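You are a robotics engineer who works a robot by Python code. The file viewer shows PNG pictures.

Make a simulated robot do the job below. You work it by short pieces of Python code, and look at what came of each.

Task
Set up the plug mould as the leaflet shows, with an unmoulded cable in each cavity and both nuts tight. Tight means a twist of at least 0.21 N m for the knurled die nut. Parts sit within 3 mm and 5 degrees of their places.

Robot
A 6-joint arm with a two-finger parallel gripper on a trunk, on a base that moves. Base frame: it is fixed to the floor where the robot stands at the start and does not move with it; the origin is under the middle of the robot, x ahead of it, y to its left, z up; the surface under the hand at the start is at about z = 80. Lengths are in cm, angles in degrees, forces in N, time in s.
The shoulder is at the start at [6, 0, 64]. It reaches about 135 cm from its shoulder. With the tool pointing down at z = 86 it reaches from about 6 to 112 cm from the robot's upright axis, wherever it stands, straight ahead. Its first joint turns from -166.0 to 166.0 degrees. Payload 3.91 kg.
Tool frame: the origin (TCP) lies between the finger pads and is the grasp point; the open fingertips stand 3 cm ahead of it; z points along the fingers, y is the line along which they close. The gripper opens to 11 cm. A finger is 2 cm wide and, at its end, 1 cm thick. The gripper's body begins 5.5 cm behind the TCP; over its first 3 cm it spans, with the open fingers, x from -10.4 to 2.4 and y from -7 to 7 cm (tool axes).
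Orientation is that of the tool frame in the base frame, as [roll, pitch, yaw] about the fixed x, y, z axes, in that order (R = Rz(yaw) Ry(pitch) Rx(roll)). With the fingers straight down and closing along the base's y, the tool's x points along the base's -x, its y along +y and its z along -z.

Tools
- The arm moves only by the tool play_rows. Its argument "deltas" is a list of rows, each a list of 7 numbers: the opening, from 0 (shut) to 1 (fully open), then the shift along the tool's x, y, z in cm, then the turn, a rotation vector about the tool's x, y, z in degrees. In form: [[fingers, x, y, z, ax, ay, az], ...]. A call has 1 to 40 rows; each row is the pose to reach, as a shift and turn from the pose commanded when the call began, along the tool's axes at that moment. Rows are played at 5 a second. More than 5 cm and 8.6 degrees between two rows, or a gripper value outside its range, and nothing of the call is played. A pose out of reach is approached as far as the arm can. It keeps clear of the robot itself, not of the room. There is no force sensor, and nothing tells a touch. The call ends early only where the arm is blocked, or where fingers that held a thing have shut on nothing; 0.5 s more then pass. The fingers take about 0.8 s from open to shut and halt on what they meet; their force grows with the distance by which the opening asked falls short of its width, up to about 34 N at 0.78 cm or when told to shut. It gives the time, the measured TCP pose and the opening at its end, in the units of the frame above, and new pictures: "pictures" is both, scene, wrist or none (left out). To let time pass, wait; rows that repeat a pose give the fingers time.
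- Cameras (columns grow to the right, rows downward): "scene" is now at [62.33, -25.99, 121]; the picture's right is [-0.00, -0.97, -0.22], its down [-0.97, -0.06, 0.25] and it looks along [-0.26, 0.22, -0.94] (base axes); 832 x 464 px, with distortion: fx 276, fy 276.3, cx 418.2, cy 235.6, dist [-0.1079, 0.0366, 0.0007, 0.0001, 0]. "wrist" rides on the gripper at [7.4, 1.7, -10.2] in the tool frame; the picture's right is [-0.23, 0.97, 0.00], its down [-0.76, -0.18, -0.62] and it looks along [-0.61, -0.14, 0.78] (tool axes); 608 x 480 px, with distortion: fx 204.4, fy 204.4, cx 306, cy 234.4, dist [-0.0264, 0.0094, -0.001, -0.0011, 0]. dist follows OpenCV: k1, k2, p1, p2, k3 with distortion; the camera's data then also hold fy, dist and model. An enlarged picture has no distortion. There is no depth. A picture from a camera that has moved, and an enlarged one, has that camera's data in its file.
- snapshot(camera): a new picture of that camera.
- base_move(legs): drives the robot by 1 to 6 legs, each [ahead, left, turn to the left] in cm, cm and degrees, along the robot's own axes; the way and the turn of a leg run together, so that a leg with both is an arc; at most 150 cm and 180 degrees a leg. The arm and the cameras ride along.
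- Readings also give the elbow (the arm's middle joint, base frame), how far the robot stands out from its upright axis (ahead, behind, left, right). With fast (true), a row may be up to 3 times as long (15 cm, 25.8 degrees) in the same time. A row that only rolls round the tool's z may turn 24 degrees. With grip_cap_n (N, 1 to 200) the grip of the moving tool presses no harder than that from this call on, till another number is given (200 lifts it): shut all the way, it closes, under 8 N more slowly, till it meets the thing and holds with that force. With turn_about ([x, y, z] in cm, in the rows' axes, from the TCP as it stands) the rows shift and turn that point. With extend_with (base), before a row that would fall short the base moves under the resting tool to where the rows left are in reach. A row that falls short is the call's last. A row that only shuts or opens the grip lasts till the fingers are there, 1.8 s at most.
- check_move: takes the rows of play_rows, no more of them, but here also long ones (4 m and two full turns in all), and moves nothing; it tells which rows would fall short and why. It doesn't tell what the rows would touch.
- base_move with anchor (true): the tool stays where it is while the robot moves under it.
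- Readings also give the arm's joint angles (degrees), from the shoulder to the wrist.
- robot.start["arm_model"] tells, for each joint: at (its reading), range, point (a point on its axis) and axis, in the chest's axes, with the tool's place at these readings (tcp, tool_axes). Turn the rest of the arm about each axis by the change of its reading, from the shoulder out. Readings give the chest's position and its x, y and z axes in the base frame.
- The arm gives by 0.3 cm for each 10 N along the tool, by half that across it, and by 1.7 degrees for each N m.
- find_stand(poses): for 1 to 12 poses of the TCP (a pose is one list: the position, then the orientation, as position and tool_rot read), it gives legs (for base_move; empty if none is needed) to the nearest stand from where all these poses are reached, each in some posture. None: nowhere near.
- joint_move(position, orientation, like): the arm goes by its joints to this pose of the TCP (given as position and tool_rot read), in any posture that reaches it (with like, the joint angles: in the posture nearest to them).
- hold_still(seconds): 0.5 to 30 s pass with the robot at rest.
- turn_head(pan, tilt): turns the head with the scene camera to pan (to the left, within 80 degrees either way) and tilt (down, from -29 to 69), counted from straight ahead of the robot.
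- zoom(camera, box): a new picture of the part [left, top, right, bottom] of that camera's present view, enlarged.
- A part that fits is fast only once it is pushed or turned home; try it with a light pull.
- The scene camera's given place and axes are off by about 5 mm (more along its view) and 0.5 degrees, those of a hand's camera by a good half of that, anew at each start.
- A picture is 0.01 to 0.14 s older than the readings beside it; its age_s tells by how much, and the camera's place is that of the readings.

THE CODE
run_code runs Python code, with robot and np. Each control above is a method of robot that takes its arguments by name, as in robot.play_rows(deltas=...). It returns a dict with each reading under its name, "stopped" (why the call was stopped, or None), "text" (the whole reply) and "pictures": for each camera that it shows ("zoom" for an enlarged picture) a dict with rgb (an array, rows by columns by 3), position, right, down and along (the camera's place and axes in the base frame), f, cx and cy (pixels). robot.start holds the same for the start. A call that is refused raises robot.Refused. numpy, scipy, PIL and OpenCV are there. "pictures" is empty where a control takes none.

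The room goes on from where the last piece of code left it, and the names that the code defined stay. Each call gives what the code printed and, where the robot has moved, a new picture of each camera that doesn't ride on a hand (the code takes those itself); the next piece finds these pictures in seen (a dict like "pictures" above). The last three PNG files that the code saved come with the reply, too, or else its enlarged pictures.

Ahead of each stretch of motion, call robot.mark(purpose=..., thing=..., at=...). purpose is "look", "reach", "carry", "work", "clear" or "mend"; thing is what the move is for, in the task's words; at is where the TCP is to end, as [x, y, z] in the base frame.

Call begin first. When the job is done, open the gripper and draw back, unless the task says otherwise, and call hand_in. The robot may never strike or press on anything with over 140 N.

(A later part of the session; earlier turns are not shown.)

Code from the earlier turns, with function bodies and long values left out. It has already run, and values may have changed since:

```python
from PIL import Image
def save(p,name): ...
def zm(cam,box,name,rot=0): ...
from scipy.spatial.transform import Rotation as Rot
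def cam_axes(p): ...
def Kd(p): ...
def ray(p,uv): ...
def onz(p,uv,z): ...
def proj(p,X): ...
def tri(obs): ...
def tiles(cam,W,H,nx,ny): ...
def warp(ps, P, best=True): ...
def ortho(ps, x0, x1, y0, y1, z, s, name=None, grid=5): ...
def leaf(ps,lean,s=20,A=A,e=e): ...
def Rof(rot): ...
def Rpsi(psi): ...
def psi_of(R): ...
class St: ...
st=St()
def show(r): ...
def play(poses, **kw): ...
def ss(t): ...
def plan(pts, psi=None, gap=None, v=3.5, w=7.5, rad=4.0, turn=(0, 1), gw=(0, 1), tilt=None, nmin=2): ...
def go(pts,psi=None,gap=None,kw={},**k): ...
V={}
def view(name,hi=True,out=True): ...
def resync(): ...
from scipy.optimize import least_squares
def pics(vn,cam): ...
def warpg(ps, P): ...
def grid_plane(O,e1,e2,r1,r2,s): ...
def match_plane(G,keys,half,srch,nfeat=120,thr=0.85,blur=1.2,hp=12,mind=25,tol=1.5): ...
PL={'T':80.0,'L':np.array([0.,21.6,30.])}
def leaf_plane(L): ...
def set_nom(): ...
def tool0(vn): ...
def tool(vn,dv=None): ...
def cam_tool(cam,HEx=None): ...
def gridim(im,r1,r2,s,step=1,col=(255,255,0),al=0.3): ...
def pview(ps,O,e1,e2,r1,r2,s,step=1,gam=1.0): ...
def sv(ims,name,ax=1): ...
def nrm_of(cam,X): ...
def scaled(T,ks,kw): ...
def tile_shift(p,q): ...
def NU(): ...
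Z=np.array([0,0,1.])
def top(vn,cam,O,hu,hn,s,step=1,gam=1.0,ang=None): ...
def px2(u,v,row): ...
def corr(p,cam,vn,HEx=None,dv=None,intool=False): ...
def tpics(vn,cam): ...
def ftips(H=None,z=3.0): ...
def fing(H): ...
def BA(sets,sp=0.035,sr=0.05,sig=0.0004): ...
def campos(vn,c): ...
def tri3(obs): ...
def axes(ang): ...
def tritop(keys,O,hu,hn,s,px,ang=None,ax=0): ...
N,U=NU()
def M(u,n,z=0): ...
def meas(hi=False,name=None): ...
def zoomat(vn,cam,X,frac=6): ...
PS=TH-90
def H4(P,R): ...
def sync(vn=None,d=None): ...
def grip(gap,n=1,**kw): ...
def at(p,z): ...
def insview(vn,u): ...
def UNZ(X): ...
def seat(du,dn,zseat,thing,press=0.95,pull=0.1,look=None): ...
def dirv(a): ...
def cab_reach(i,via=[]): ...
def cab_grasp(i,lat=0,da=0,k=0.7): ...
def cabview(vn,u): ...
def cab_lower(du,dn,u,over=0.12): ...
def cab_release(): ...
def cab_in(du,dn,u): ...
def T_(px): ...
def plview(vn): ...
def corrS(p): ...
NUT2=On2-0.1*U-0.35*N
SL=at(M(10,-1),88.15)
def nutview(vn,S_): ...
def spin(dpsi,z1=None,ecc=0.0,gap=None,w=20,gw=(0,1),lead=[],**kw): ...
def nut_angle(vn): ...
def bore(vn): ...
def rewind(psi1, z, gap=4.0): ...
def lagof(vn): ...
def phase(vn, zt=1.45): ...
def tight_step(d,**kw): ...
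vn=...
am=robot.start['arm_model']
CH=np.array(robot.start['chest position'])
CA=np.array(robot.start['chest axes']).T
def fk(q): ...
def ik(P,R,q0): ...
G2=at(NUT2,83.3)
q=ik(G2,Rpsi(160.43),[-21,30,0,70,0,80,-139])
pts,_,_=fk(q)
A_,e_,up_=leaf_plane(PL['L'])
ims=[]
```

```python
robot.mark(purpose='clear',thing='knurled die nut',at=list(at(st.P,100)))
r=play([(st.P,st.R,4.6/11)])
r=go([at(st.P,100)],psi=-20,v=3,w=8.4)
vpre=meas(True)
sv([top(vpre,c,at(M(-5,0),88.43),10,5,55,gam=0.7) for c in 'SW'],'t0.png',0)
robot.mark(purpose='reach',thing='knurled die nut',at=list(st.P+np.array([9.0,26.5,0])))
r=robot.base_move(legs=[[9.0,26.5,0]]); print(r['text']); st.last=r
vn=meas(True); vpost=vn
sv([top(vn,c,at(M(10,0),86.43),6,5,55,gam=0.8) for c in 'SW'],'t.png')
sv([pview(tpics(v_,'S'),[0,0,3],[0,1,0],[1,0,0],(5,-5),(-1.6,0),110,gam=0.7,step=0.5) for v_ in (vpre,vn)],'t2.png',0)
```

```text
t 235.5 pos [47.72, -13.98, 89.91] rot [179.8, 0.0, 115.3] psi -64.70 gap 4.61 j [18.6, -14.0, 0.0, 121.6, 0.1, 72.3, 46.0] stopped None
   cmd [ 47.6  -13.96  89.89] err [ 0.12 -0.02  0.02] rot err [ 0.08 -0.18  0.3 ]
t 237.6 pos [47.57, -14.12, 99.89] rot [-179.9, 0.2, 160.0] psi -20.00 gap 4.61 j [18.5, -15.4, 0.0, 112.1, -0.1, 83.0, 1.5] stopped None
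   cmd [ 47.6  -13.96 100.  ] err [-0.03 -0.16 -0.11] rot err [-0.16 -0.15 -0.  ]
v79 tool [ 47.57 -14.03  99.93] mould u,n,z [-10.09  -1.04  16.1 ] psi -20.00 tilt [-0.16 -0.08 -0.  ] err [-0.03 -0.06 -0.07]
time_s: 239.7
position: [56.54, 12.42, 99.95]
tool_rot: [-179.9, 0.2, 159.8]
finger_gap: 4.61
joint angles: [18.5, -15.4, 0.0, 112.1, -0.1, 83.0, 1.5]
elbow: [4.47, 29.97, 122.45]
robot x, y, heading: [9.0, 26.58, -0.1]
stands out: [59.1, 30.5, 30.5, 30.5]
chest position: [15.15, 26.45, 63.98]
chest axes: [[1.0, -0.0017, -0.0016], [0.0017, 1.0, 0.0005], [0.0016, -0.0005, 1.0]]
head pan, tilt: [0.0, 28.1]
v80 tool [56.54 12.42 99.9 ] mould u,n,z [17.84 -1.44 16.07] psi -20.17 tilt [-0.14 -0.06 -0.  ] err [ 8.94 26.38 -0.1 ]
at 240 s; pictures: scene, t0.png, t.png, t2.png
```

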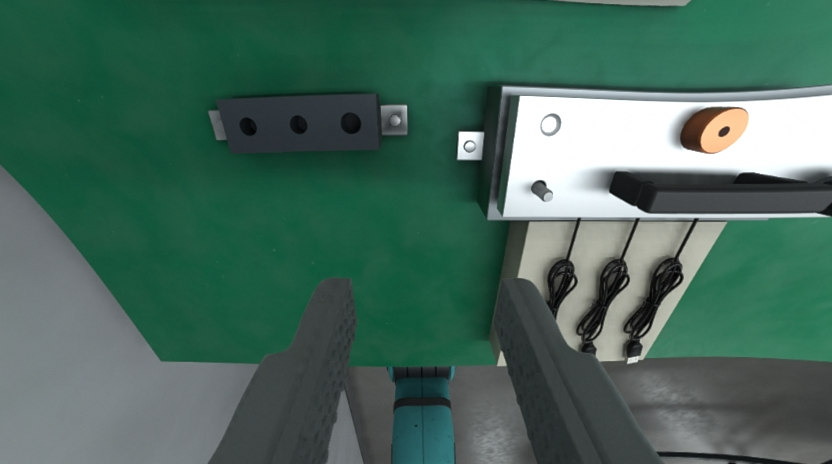

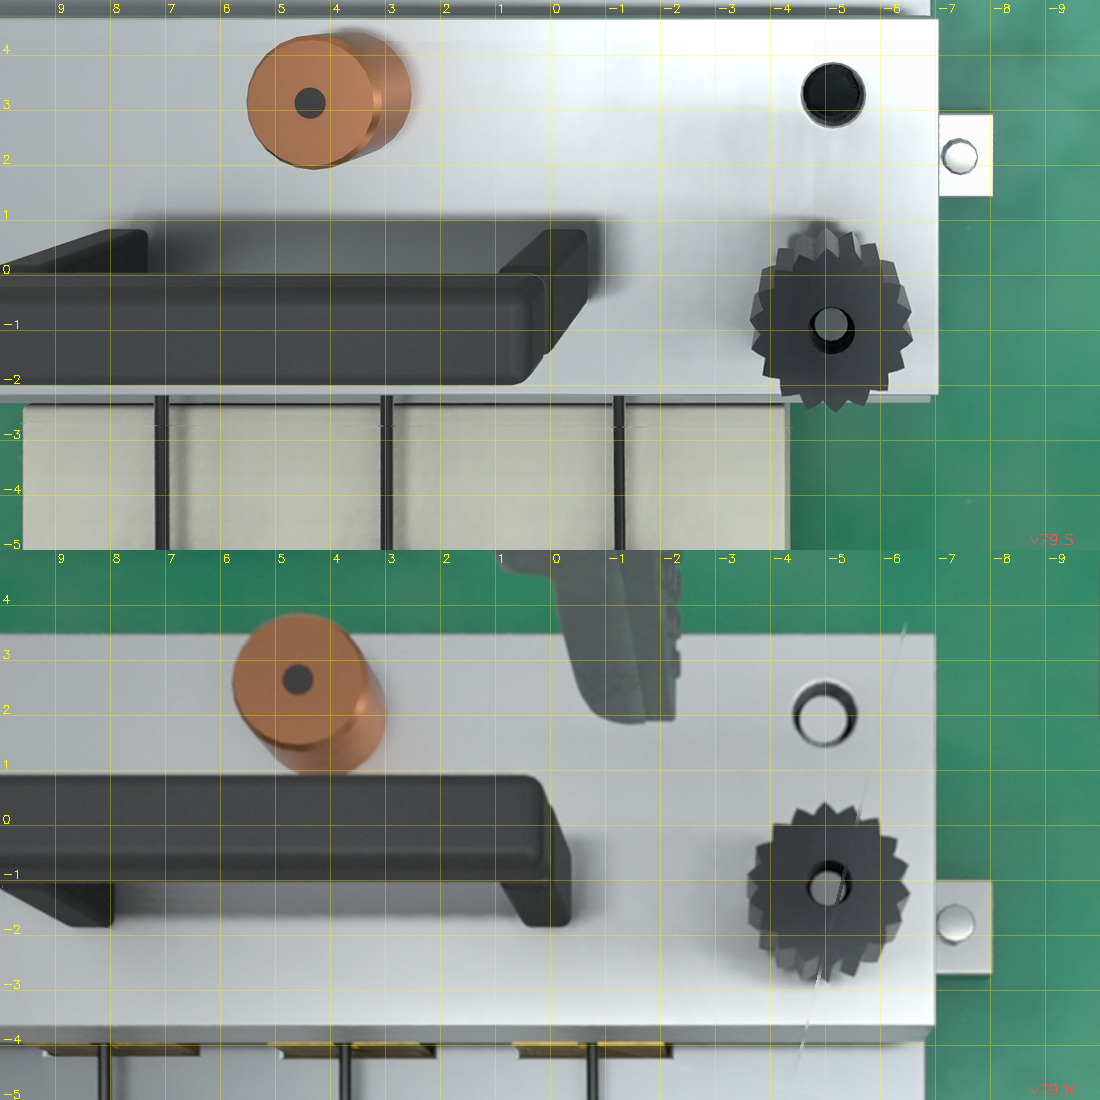

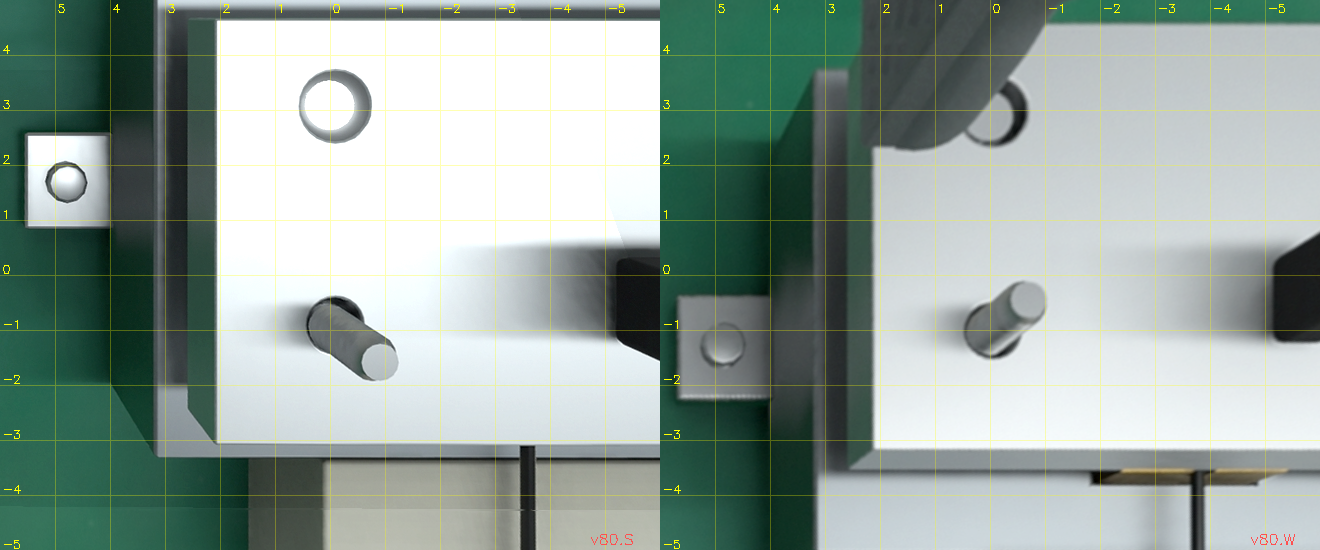

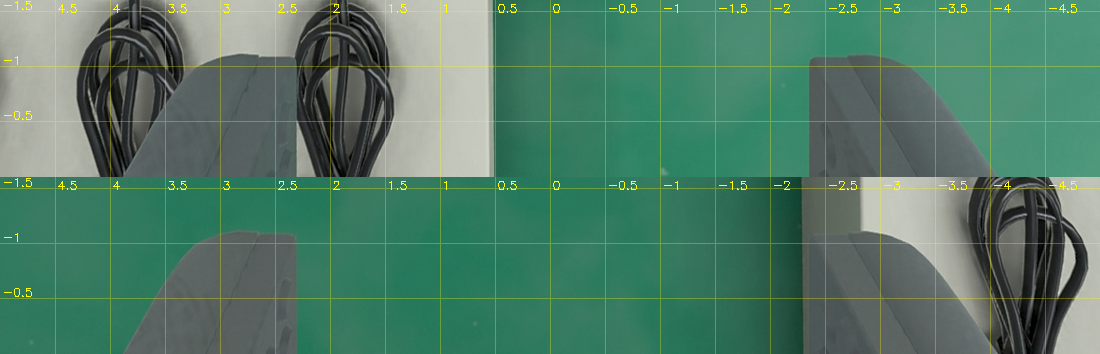

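```python
st.P=st.P+np.array([8.97,26.45,-0.03]); st.psi=-20.15; st.R=Rpsi(st.psi)
CH=np.array(r['chest position']); CA=np.array(r['chest axes']).T
G2=at(NUT2,83.3); q=ik(G2,Rpsi(160.43),[-5,20,0,85,0,75,-155]); print(q); print(UNZ(fk(q)[0])+[0,0,83.83])
robot.mark(purpose='reach',thing='knurled die nut',at=list(G2))
r=go([at(M(44,0),100),at(M(49.8,12),96)],psi=160.43,gap=4.8,v=3,w=8.4,rad=8,turn=(0,0.85))
vn=meas(True); vQ=vn
sv([top(vn,'S',NUT2,12,6,45,gam=0.6)],'t.png')
Image.fromarray(V[vn]['W']['rgb']).rotate(180).save('w.png')
```

```text
[  -5.25   19.43    0.     90.91    0.03   69.72 -155.29]
[[ 17.2  -45.3   49.05]
 [ 17.19 -45.31  64.05]
 [ 19.67 -39.96  80.83]
 [ 27.27 -23.49 118.43]
 [ 34.8   -7.12 116.7 ]
 [ 49.39  24.59 103.8 ]
 [ 49.39  24.59  96.8 ]]
t 245.7 pos [79.93, 38.13, 95.87] rot [179.7, -0.1, -19.7] psi 160.30 gap 4.61 j [-10.3, 6.1, 0.0, 94.7, -0.3, 79.0, -150.1] stopped None
   cmd [79.91 38.03 96.  ] err [ 0.02  0.1  -0.13] rot err [-0.32  0.01 -0.13]
v81 tool [79.9  38.06 95.91] mould u,n,z [49.82 11.98 12.08] psi 160.34 tilt [-0.35 -0.08 -0.  ] err [-0.01  0.03 -0.09]
at 246 s; pictures: scene, t.png, w.png
```

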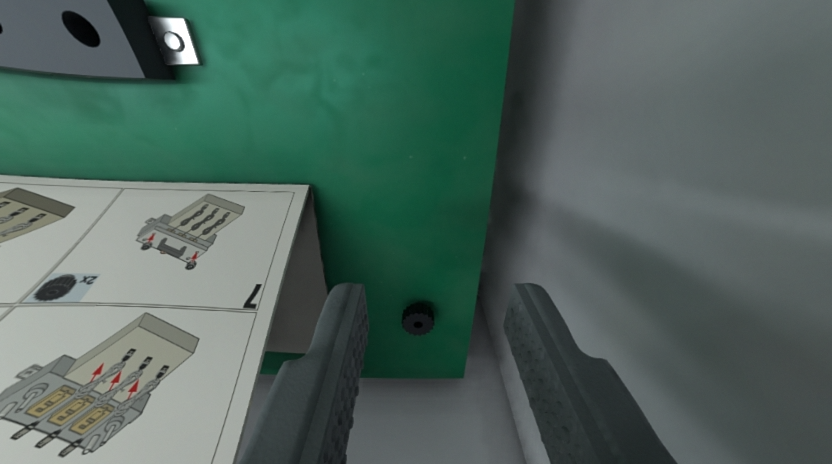

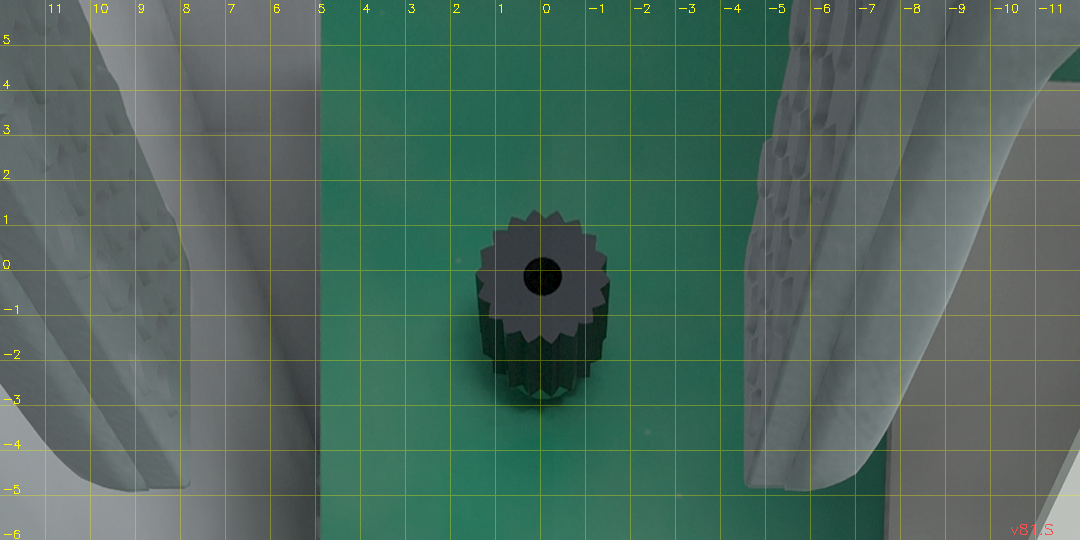

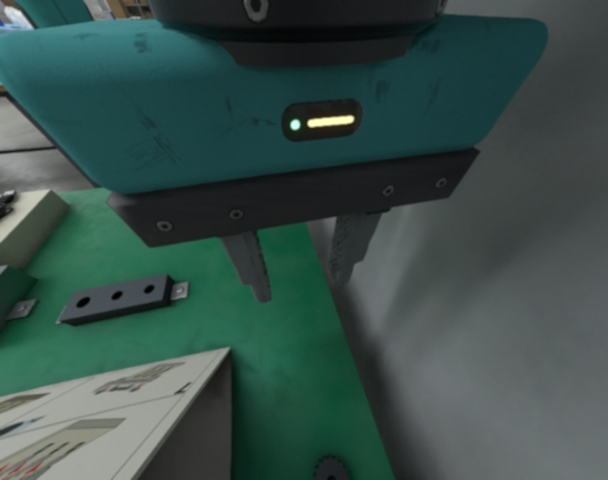

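```python
NUT2b=NUT2-0.06*U-0.08*N
G2=at(NUT2b,83.35)-0.03*U
r=go([at(M(50.5,16),95),at(M(50.4,24.4),92.5),G2+Z*3,G2],v=2.4,rad=[2,3,1.5])
vn=meas(True)
P,R=tool(vn); print(R.T@(NUT2b-P))
sv([pview(tpics(vn,c),[0,0,1.5],[0,1,0],[1,0,0],(3,-3),(-3,3),80,gam=0.6) for c in 'SW'],'t.png')
Image.fromarray(V[vn]['W']['rgb']).rotate(180).save('w.png')
```

```text
t 248.7 pos [91.64, 33.22, 83.34] rot [179.7, -0.1, -19.7] psi 160.30 gap 4.61 j [-5.3, 18.7, 0.0, 91.3, -0.3, 69.7, -155.1] stopped None
   cmd [91.53 33.37 83.35] err [ 0.11 -0.15 -0.01] rot err [-0.32  0.01 -0.13]
v82 tool [91.58 33.21 83.32] mould u,n,z [49.16 24.61 -0.51] psi 160.34 tilt [-0.34 -0.07 -0.  ] err [ 0.05 -0.15 -0.03]
[-0.1  -0.17  1.51]
at 249 s; pictures: scene, t.png, w.png
```

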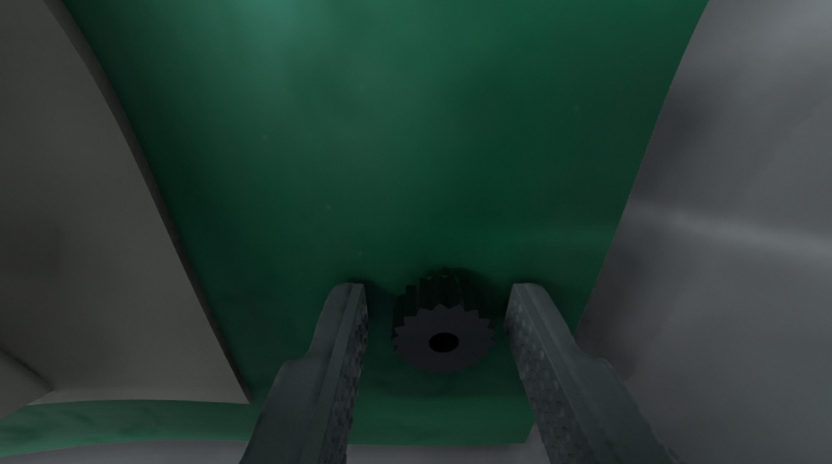

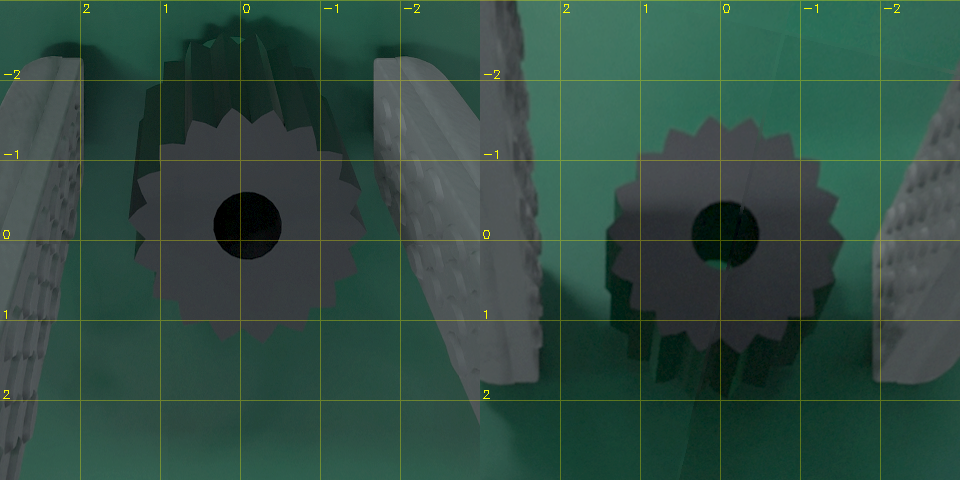

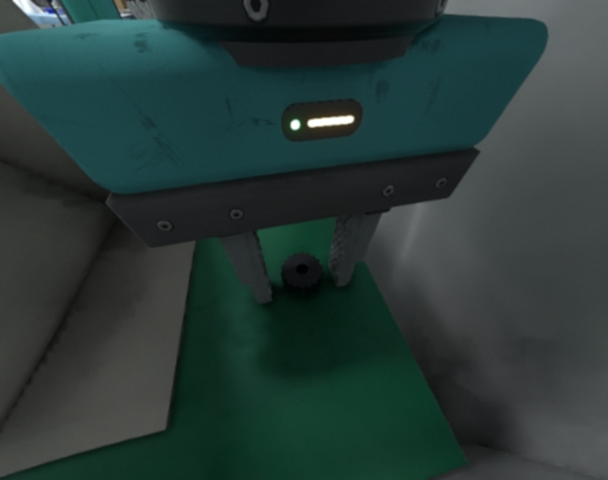

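```python
p=st.P-0.08*N+0.05*U
r=play([(p,st.R,3.8/11),(p,st.R,0)])
tgt=at(SL,92.0)
robot.mark(purpose='carry',thing='knurled die nut',at=list(at(tgt,90.45)))
r=go([st.P+Z*3,at(M(50.4,24.4),92.5),at(M(50.5,12),96),at(M(45,1),97),at(tgt,97),tgt],psi=137,v=3,rad=[1.5,3,4,6,3.5],turn=(0.42,0.85))
vn=meas(True); nutview(vn,SL)
```

```text
t 249.8 pos [91.62, 33.23, 83.21] rot [179.5, -0.2, -19.7] psi 160.30 gap 2.78 j [-5.3, 18.8, 0.0, 91.3, -0.4, 69.8, -155.0] stopped None
   cmd [91.47 33.44 83.35] err [ 0.15 -0.21 -0.14] rot err [-0.54 -0.02 -0.13]
t 255.7 pos [54.41, 4.7, 91.91] rot [179.7, -0.2, -42.9] psi 137.10 gap 2.78 j [28.6, -13.4, 0.0, 118.8, -0.3, 74.4, -165.9] stopped None
   cmd [54.33  4.89 92.  ] err [ 0.08 -0.19 -0.09] rot err [-0.36  0.06  0.1 ]
v83 tool [54.36  4.73 91.97] mould u,n,z [ 9.85 -0.92  8.14] psi 137.15 tilt [-0.38  0.05 -0.  ] err [ 0.02 -0.16 -0.03]
at 256 s; pictures: scene, t.png
```

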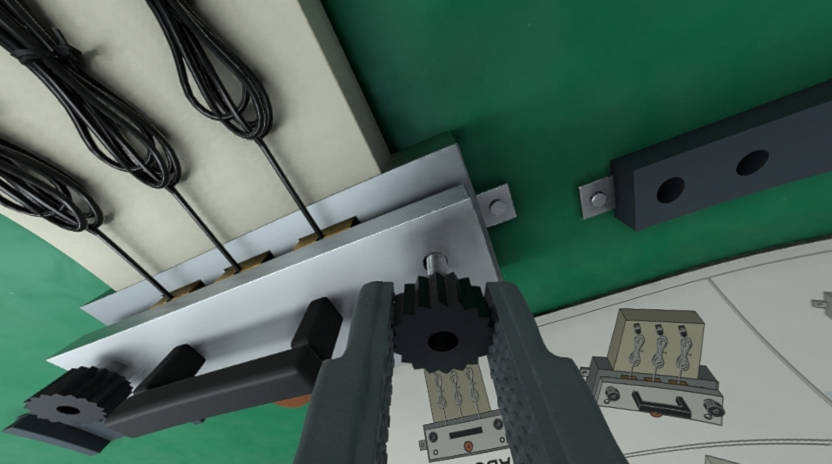

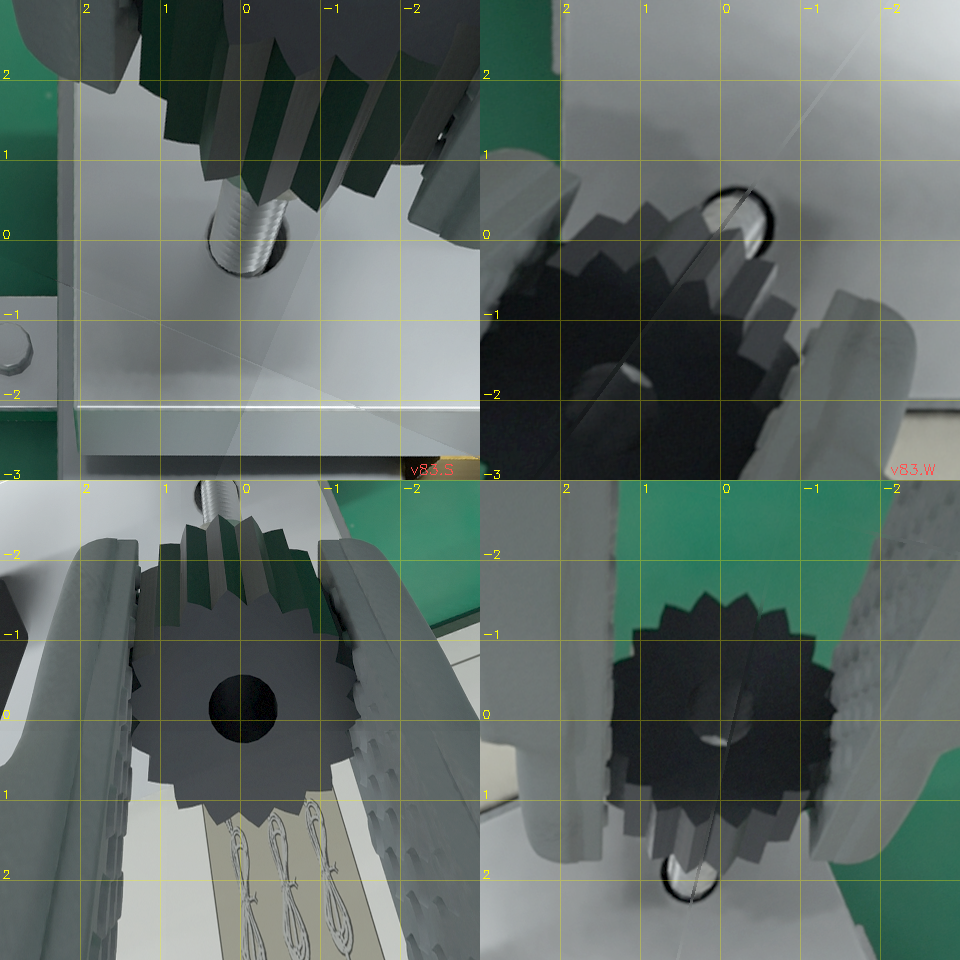

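```python
p=st.P+0.12*N
r=go([p-Z*0.08,at(p,91.25)],v=0.25,rad=0.05)
vn=meas()
if tool(vn)[0][2]-st.P[2]<0.08:
    r=go([at(p,90.12)],v=0.35); vn=meas(); im0=nut_angle(vn); vL0=vn
    print(phase(vn)); sv([im0,bore(vn)],'t.png',0)
```

```text
t 257.3 pos [54.43, 4.69, 91.29] rot [179.7, -0.2, -42.9] psi 137.10 gap 2.78 j [28.7, -13.1, 0.0, 119.4, -0.3, 73.6, -165.9] stopped None
   cmd [54.45  4.85 91.25] err [-0.02 -0.16  0.04] rot err [-0.36  0.06  0.1 ]
v84 tool [54.46  4.67 91.28] mould u,n,z [ 9.84 -0.8   7.45] psi 137.16 tilt [-0.38  0.05 -0.  ] err [ 0.02 -0.18  0.03]
t 258.5 pos [54.5, 4.67, 90.46] rot [179.7, -0.1, -42.9] psi 137.10 gap 2.78 j [28.6, -12.9, 0.0, 120.1, -0.3, 72.7, -165.8] stopped None
   cmd [54.45  4.85 90.12] err [ 0.05 -0.18  0.34] rot err [-0.29  0.13  0.1 ]
v85 tool [54.53  4.72 90.44] mould u,n,z [ 9.91 -0.76  6.61] psi 137.17 tilt [-0.38  0.05 -0.  ] err [ 0.09 -0.13  0.32]
(9.0, 6.2, 0.69, np.float64(211.0))
at 259 s; pictures: scene, t.png
```

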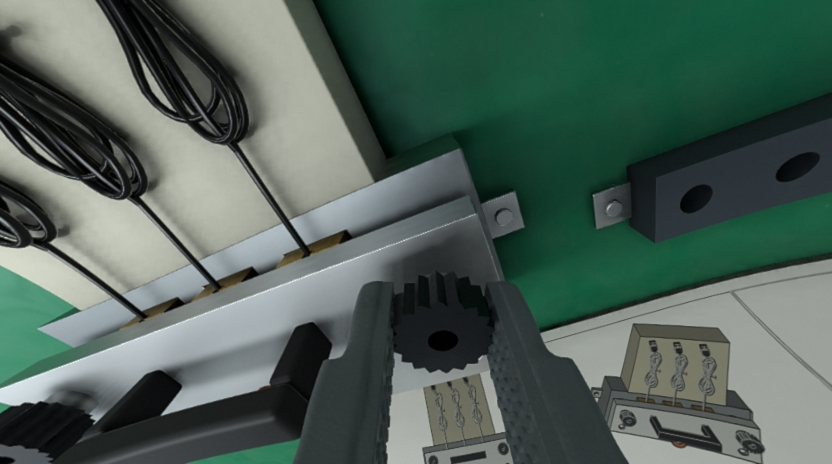

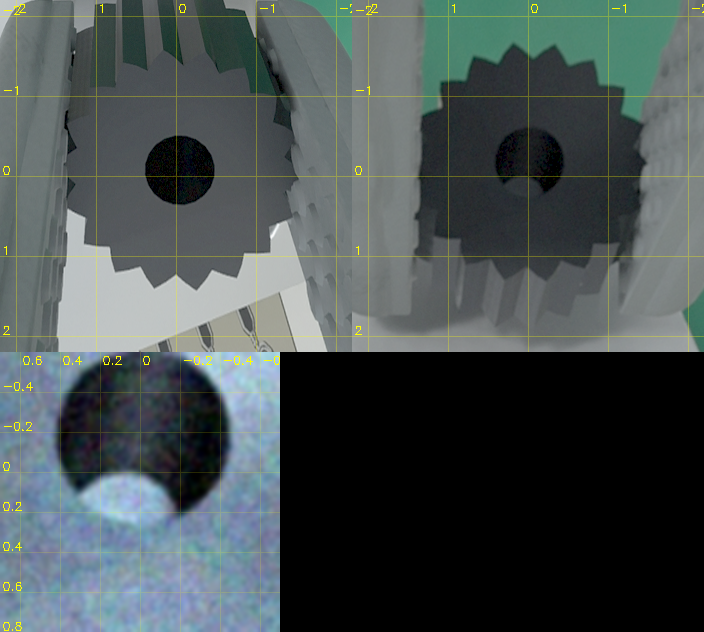

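```python
robot.mark(purpose='work',thing='knurled die nut',at=list(at(SL,89.92)))
r=spin(-334,90.1,-0.14,w=23)
vn=meas(); im1=nut_angle(vn); print('lag',lagof(vn),phase(vn)); vL1=vn
sv([im1,np.hstack([bore(vL0),bore(vn)])],'t.png',0)
```

```text
t 262.5 pos [54.52, 4.87, 90.23] rot [179.8, -0.4, -16.9] psi 163.10 gap 2.76 j [28.7, -13.0, 0.0, 120.4, 0.0, 72.2, 168.1] stopped None
   cmd [54.48  4.9  90.1 ] err [ 0.04 -0.03  0.13] rot err [-0.31 -0.32  0.1 ]
v86 tool [54.54  4.85 90.31] mould u,n,z [10.04 -0.79  6.48] psi 163.09 tilt [-0.26 -0.37 -0.  ] err [ 0.06 -0.05  0.21]
lag 0.09422260285191442 (-9.7, 13.4, 0.34, np.float64(211.0))
at 263 s; pictures: scene, t.png
```

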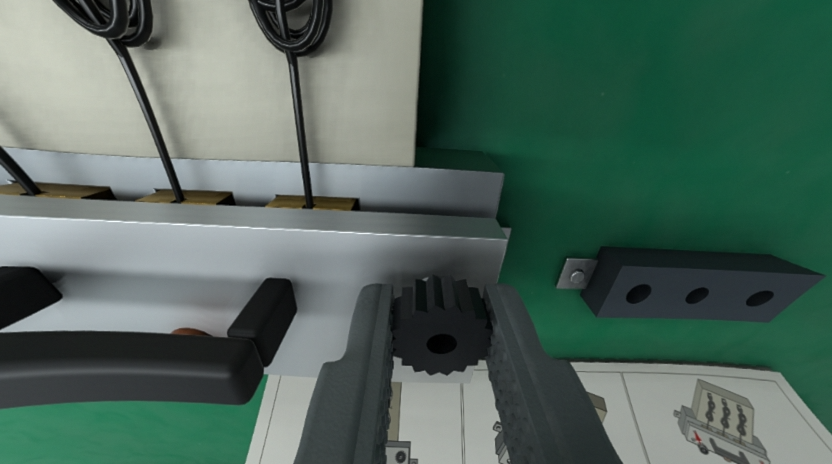

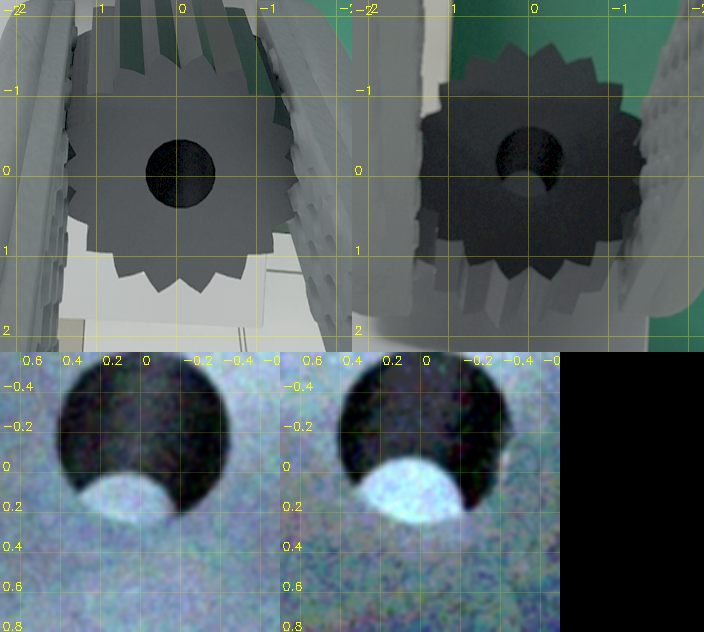

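```python
st.ax=st.P+st.R@np.array([-0.14,0,0]); zc=90.32; vl=[]
for i in range(3):
    rewind(139,zc); zc-=0.117
    r=spin(-336,zc-0.03,w=23)
    vn=meas(); im1=nut_angle(vn); vl.append(vn); print('lag',lagof(vn),phase(vn))
    if lagof(vn)>0.5 or r['stopped']: break
sv([im1,np.hstack([bore(v_) for v_ in vl])],'t.png',0)
```

```text
t 263.3 pos [54.4, 4.72, 90.16] rot [179.9, -0.3, -16.9] psi 163.10 gap 3.94 j [28.8, -13.1, 0.0, 120.4, 0.0, 72.3, 168.1] stopped None
   cmd [54.34  4.94 90.32] err [ 0.06 -0.22 -0.16] rot err [-0.18 -0.26  0.1 ]
t 267.3 pos [54.45, 4.9, 90.3] rot [-179.9, -0.3, -40.9] psi 139.10 gap 3.94 j [28.8, -13.2, 0.0, 120.4, 0.1, 72.3, -168.1] stopped None
   cmd [54.34  4.94 90.32] err [ 0.11 -0.04 -0.02] rot err [-0.12 -0.29  0.1 ]
t 267.9 pos [54.45, 4.91, 90.3] rot [-179.9, -0.2, -40.9] psi 139.10 gap 2.82 j [28.7, -13.1, 0.0, 120.4, 0.1, 72.4, -168.0] stopped None
   cmd [54.34  4.94 90.32] err [ 0.11 -0.03 -0.02] rot err [-0.06 -0.22  0.1 ]
t 271.9 pos [54.39, 4.89, 90.18] rot [-180.0, -0.3, -17.1] psi 162.90 gap 2.82 j [28.8, -13.1, 0.0, 120.5, 0.1, 72.2, 168.1] stopped None
   cmd [54.34  4.94 90.17] err [ 0.05 -0.05  0.01] rot err [-0.09 -0.29 -0.1 ]
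v87 tool [54.37  4.85 90.14] mould u,n,z [ 9.97 -0.95  6.31] psi 162.96 tilt [-0.08 -0.32  0.  ] err [ 0.03 -0.1  -0.03]
lag -0.037244289277282405 (-5.2, 17.8, 0.34, np.float64(223.0))
t 272.5 pos [54.38, 4.83, 90.21] rot [-179.9, -0.2, -17.1] psi 162.90 gap 4.02 j [28.9, -13.1, 0.0, 120.5, 0.1, 72.3, 168.0] stopped None
   cmd [54.34  4.94 90.2 ] err [ 0.04 -0.11  0.01] rot err [ 0.04 -0.22 -0.1 ]
t 276.5 pos [54.38, 4.88, 90.19] rot [179.9, -0.2, -40.9] psi 139.10 gap 4.02 j [28.8, -13.1, 0.0, 120.5, -0.1, 72.4, -168.0] stopped None
   cmd [54.34  4.94 90.2 ] err [ 0.04 -0.06 -0.01] rot err [-0.21 -0.09  0.1 ]
t 277.1 pos [54.42, 4.75, 90.19] rot [-180.0, -0.2, -40.9] psi 139.10 gap 2.82 j [28.7, -13.1, 0.0, 120.5, 0.0, 72.4, -168.0] stopped None
   cmd [54.34  4.94 90.2 ] err [ 0.08 -0.19 -0.01] rot err [-0.13 -0.15  0.1 ]
t 281.2 pos [54.39, 4.88, 90.02] rot [180.0, -0.1, -17.0] psi 163.00 gap 2.82 j [28.7, -13.1, 0.0, 120.6, 0.0, 72.1, 168.2] stopped None
   cmd [54.34  4.94 90.06] err [ 0.05 -0.06 -0.04] rot err [-0.03 -0.1   0.  ]
v88 tool [54.42  4.86 90.04] mould u,n,z [10.   -0.91  6.21] psi 163.01 tilt [-0.13 -0.17 -0.  ] err [ 0.07 -0.08 -0.02]
lag 0.011564162305830905 (-1.0, 2.0, 0.41, np.float64(222.0))
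t 281.7 pos [54.38, 4.87, 90.01] rot [180.0, 0.0, -17.0] psi 163.00 gap 4.0 j [28.7, -13.1, 0.0, 120.6, 0.0, 72.2, 168.2] stopped None
   cmd [54.34  4.94 90.09] err [ 0.04 -0.07 -0.08] rot err [-0.  0.  0.]
t 285.7 pos [54.37, 4.85, 90.03] rot [-179.9, -0.3, -40.8] psi 139.20 gap 4.0 j [28.8, -13.1, 0.0, 120.7, 0.1, 72.1, -168.1] stopped None
   cmd [54.34  4.94 90.09] err [ 0.03 -0.09 -0.06] rot err [-0.12 -0.29  0.2 ]
t 286.3 pos [54.39, 4.87, 90.03] rot [-180.0, -0.2, -40.8] psi 139.20 gap 2.79 j [28.8, -13.1, 0.0, 120.7, 0.1, 72.1, -168.1] stopped None
   cmd [54.34  4.94 90.09] err [ 0.05 -0.07 -0.06] rot err [-0.13 -0.15  0.2 ]
t 290.3 pos [54.32, 4.9, 89.91] rot [179.9, 0.1, -17.0] psi 163.00 gap 2.79 j [28.7, -13.0, 0.0, 120.7, -0.1, 72.2, 168.2] stopped None
   cmd [54.34  4.94 89.94] err [-0.02 -0.04 -0.03] rot err [-0.07  0.12  0.  ]
v89 tool [54.38  4.87 89.94] mould u,n,z [10.   -0.95  6.11] psi 162.96 tilt [-0.12  0.   -0.  ] err [ 0.04 -0.07 -0.  ]
lag -0.04199808231157931 (1.9, 4.8, 0.43, np.float64(223.0))
at 290 s; pictures: scene, t.png
```

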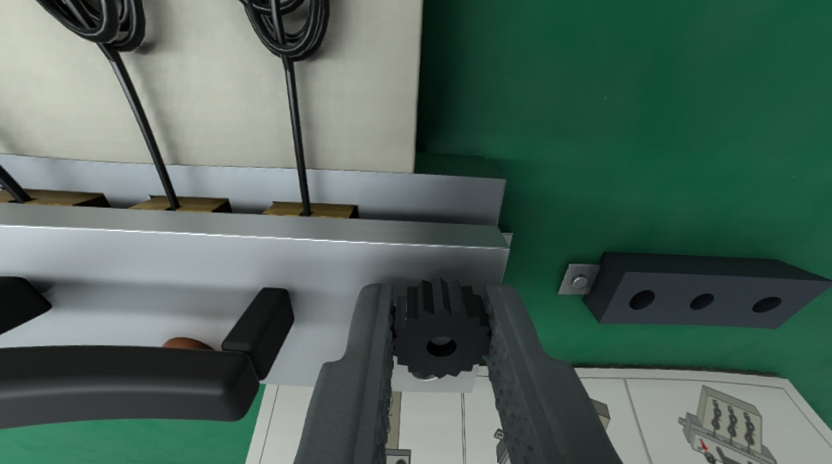

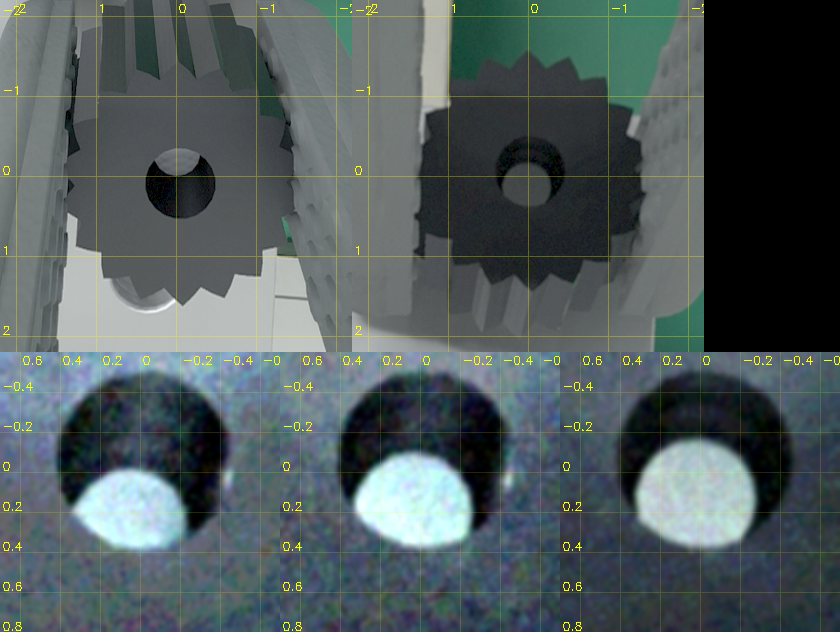

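```python
rewind(43,zc); zc-=0.04
r=spin(-112,zc-0.03,w=20); vn=meas(); nut_angle(vn); print('LAG',lagof(vn),phase(vn))
peak=0; prev=phase(vn)[1]
for i in range(9):
    vn=tight_step(-9); ph=phase(vn)[1]; adv=(prev-ph+5)%20-5; prev=ph; peak=max(peak,lagof(vn)); print('   nut advanced',round(adv,1))
    if (peak>0.85 and adv<2) or lagof(vn)>1.2: break
sv(nut_angle(vn),'t.png')
```

```text
t 291.0 pos [54.29, 4.88, 89.91] rot [179.9, -0.4, -17.0] psi 163.00 gap 3.99 j [28.7, -13.1, 0.0, 120.8, 0.0, 71.9, 168.2] stopped None
   cmd [54.34  4.94 89.97] err [-0.05 -0.06 -0.06] rot err [-0.21 -0.35 -0.  ]
t 294.1 pos [54.38, 4.75, 89.99] rot [-179.4, 0.0, -137.2] psi 42.80 gap 3.99 j [28.7, -13.2, 0.0, 120.8, -0.2, 71.8, -71.5] stopped None
   cmd [54.34  4.94 89.97] err [ 0.04 -0.19  0.02] rot err [-0.44 -0.41 -0.2 ]
t 294.7 pos [54.37, 4.78, 89.99] rot [-179.5, -0.1, -137.2] psi 42.80 gap 2.81 j [28.7, -13.1, 0.0, 120.8, -0.2, 71.9, -71.5] stopped None
   cmd [54.34  4.94 89.97] err [ 0.03 -0.16  0.02] rot err [-0.43 -0.27 -0.2 ]
t 297.2 pos [54.37, 4.9, 89.86] rot [-179.9, -0.1, 111.5] psi -68.50 gap 2.81 j [28.6, -12.9, 0.0, 120.7, -0.1, 72.2, 39.8] stopped None
   cmd [54.34  4.94 89.9 ] err [ 0.03 -0.04 -0.04] rot err [0.06 0.13 0.5 ]
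v90 tool [54.39  4.95 89.85] mould u,n,z [10.08 -0.97  6.02] psi -68.50 tilt [0.07 0.1  0.  ] err [ 0.05  0.01 -0.05]
LAG 0.4952936889938542 (1.3, 12.8, 0.7, np.float64(219.0))
t 298.2 pos [54.23, 4.9, 89.92] rot [179.9, 0.2, 102.7] psi -77.30 gap 2.79 j [28.7, -13.1, 0.0, 120.8, -0.1, 71.9, 48.6] stopped None
   cmd [54.34  4.94 89.9 ] err [-0.11 -0.04  0.02] rot err [-0.17 -0.14  0.7 ]
v91 tool [54.33  4.85 89.91] mould u,n,z [ 9.96 -0.99  6.08] psi -77.32 tilt [-0.14 -0.16  0.  ] err [-0.01 -0.1   0.01]
   LAG 0.68 gap 2.79 phase (6.8, 9.5, 0.65, np.float64(231.0))
   nut advanced 3.3
t 299.1 pos [54.23, 4.9, 89.92] rot [179.8, 0.4, 93.3] psi -86.70 gap 2.79 j [28.7, -13.0, 0.0, 120.8, -0.2, 72.0, 58.0] stopped None
   cmd [54.34  4.94 89.9 ] err [-0.11 -0.04  0.02] rot err [-0.39 -0.22  0.3 ]
v92 tool [54.35  4.88 89.91] mould u,n,z [10.   -0.98  6.08] psi -86.70 tilt [-0.26 -0.13  0.  ] err [ 0.01 -0.06  0.01]
   LAG 0.30 gap 2.79 phase (-4.2, 9.1, 0.75, np.float64(231.0))
   nut advanced 0.4
t 300.0 pos [54.21, 4.89, 89.91] rot [179.8, 0.3, 84.6] psi -95.40 gap 2.76 j [28.7, -13.0, 0.0, 120.8, -0.2, 72.0, 66.7] stopped None
   cmd [54.34  4.94 89.9 ] err [-0.13 -0.05  0.01] rot err [-0.32 -0.17  0.6 ]
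v93 tool [54.31  4.84 89.92] mould u,n,z [ 9.94 -1.01  6.09] psi -95.44 tilt [-0.2  -0.13  0.  ] err [-0.04 -0.11  0.02]
   LAG 0.56 gap 2.76 phase (4.5, 9.1, 0.58, np.float64(231.0))
   nut advanced 0.0
t 300.9 pos [54.21, 4.88, 89.91] rot [180.0, 0.3, 75.9] psi -104.10 gap 2.73 j [28.6, -13.0, 0.0, 120.8, -0.3, 72.0, 75.5] stopped None
   cmd [54.34  4.94 89.9 ] err [-0.13 -0.06  0.01] rot err [-0.29  0.08  0.9 ]
v94 tool [54.3   4.84 89.88] mould u,n,z [ 9.95 -1.02  6.05] psi -104.12 tilt [-0.2   0.01  0.  ] err [-0.04 -0.1  -0.02]
   LAG 0.88 gap 2.73 phase (9.0, 4.9, 0.78, np.float64(233.0))
   nut advanced 4.2
t 301.9 pos [54.19, 4.9, 89.91] rot [179.7, 0.4, 66.6] psi -113.40 gap 2.81 j [28.7, -13.1, 0.0, 120.8, -0.3, 71.9, 84.8] stopped None
   cmd [54.34  4.94 89.9 ] err [-0.15 -0.04  0.01] rot err [-0.49 -0.11  0.6 ]
v95 tool [54.3   4.87 89.9 ] mould u,n,z [ 9.97 -1.03  6.07] psi -113.46 tilt [-0.35 -0.16  0.  ] err [-0.05 -0.08  0.  ]
   LAG 0.54 gap 2.81 phase (-4.3, 2.3, 0.98, np.float64(232.0))
   nut advanced 2.6
t 302.9 pos [54.19, 4.89, 89.9] rot [-180.0, 0.4, 57.4] psi -122.60 gap 2.81 j [28.6, -12.9, 0.0, 120.7, -0.4, 72.2, 94.0] stopped None
   cmd [54.34  4.94 89.9 ] err [-0.15 -0.05  0.  ] rot err [-0.34  0.22  0.4 ]
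v96 tool [54.33  4.83 89.9 ] mould u,n,z [ 9.94 -0.99  6.07] psi -122.65 tilt [-0.26  0.15  0.  ] err [-0.02 -0.11 -0.  ]
   LAG 0.35 gap 2.81 phase (4.5, 1.9, 0.93, np.float64(233.0))
   nut advanced 0.4
at 303 s; pictures: scene, t.png
```

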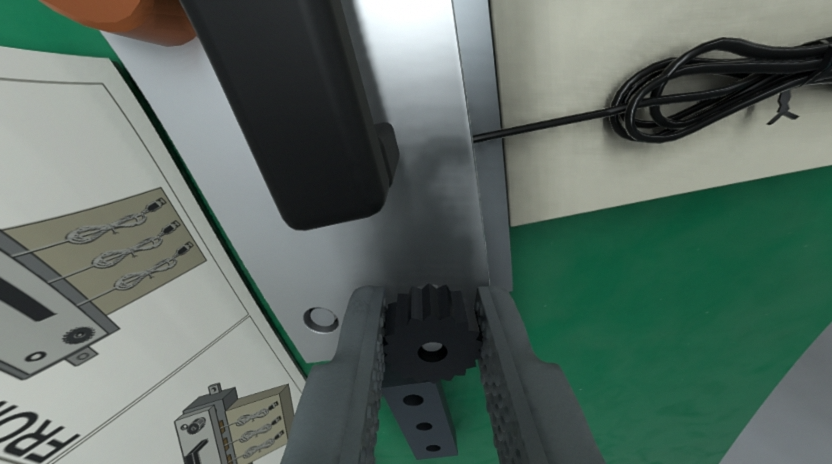

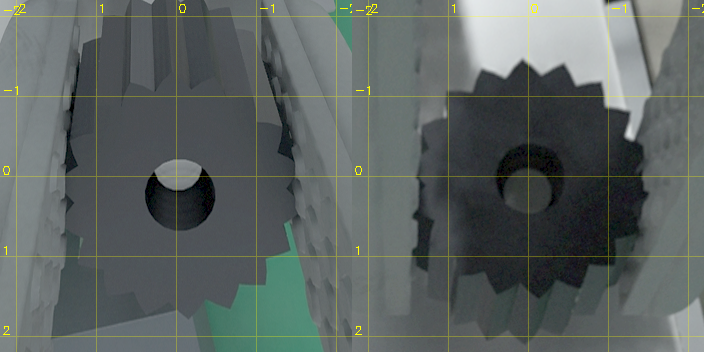

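```python
fin=at(M(7,-7),108)
robot.mark(purpose='clear',thing='knurled die nut',at=list(fin))
r=play([(st.P,st.R,4.6/11)])
r=go([at(st.P,98),fin],psi=PS,gap=11,v=3,rad=4,gw=(0.3,0.9),turn=(0.3,1))
vn=meas(True); vF=vn
sv([top(vn,c,M(0,-9,0.75),15,16,25,step=0,gam=0.8) for c in 'SW'],'t.png')
sv([top(vn,c,at(M(0,1),88.43),13,4.5,55,gam=0.7) for c in 'SW'],'t2.png',0)
A_,e_,up_=leaf_plane(PL['L'])
sv([pview(pics(v_,c),A_,e_,up_,(28,-2),(10,-1),36,step=2) for v_,c in [('b','S'),(vn,'S')]],'t3.png',0)
```

```text
t 303.5 pos [54.27, 4.85, 89.88] rot [179.7, 0.0, 57.0] psi -123.00 gap 4.63 j [28.8, -13.0, 0.0, 120.8, 0.0, 71.9, 94.2] stopped None
   cmd [54.34  4.94 89.9 ] err [-0.07 -0.09 -0.02] rot err [-0.16 -0.25  0.  ]
t 306.0 pos [47.74, 3.93, 107.99] rot [179.6, -0.1, 70.4] psi -109.60 gap 10.96 j [34.6, -19.1, 0.0, 106.6, 0.2, 92.1, 74.9] stopped None
   cmd [ 47.68   4.07 108.  ] err [ 0.06 -0.14 -0.01] rot err [-0.04 -0.41 -0.03]
v97 tool [ 47.73   3.96 107.99] mould u,n,z [ 6.91 -6.91 24.16] psi -109.61 tilt [-0.02 -0.44 -0.  ] err [ 0.05 -0.12 -0.01]
at 306 s; pictures: scene, t.png, t2.png, t3.png
```

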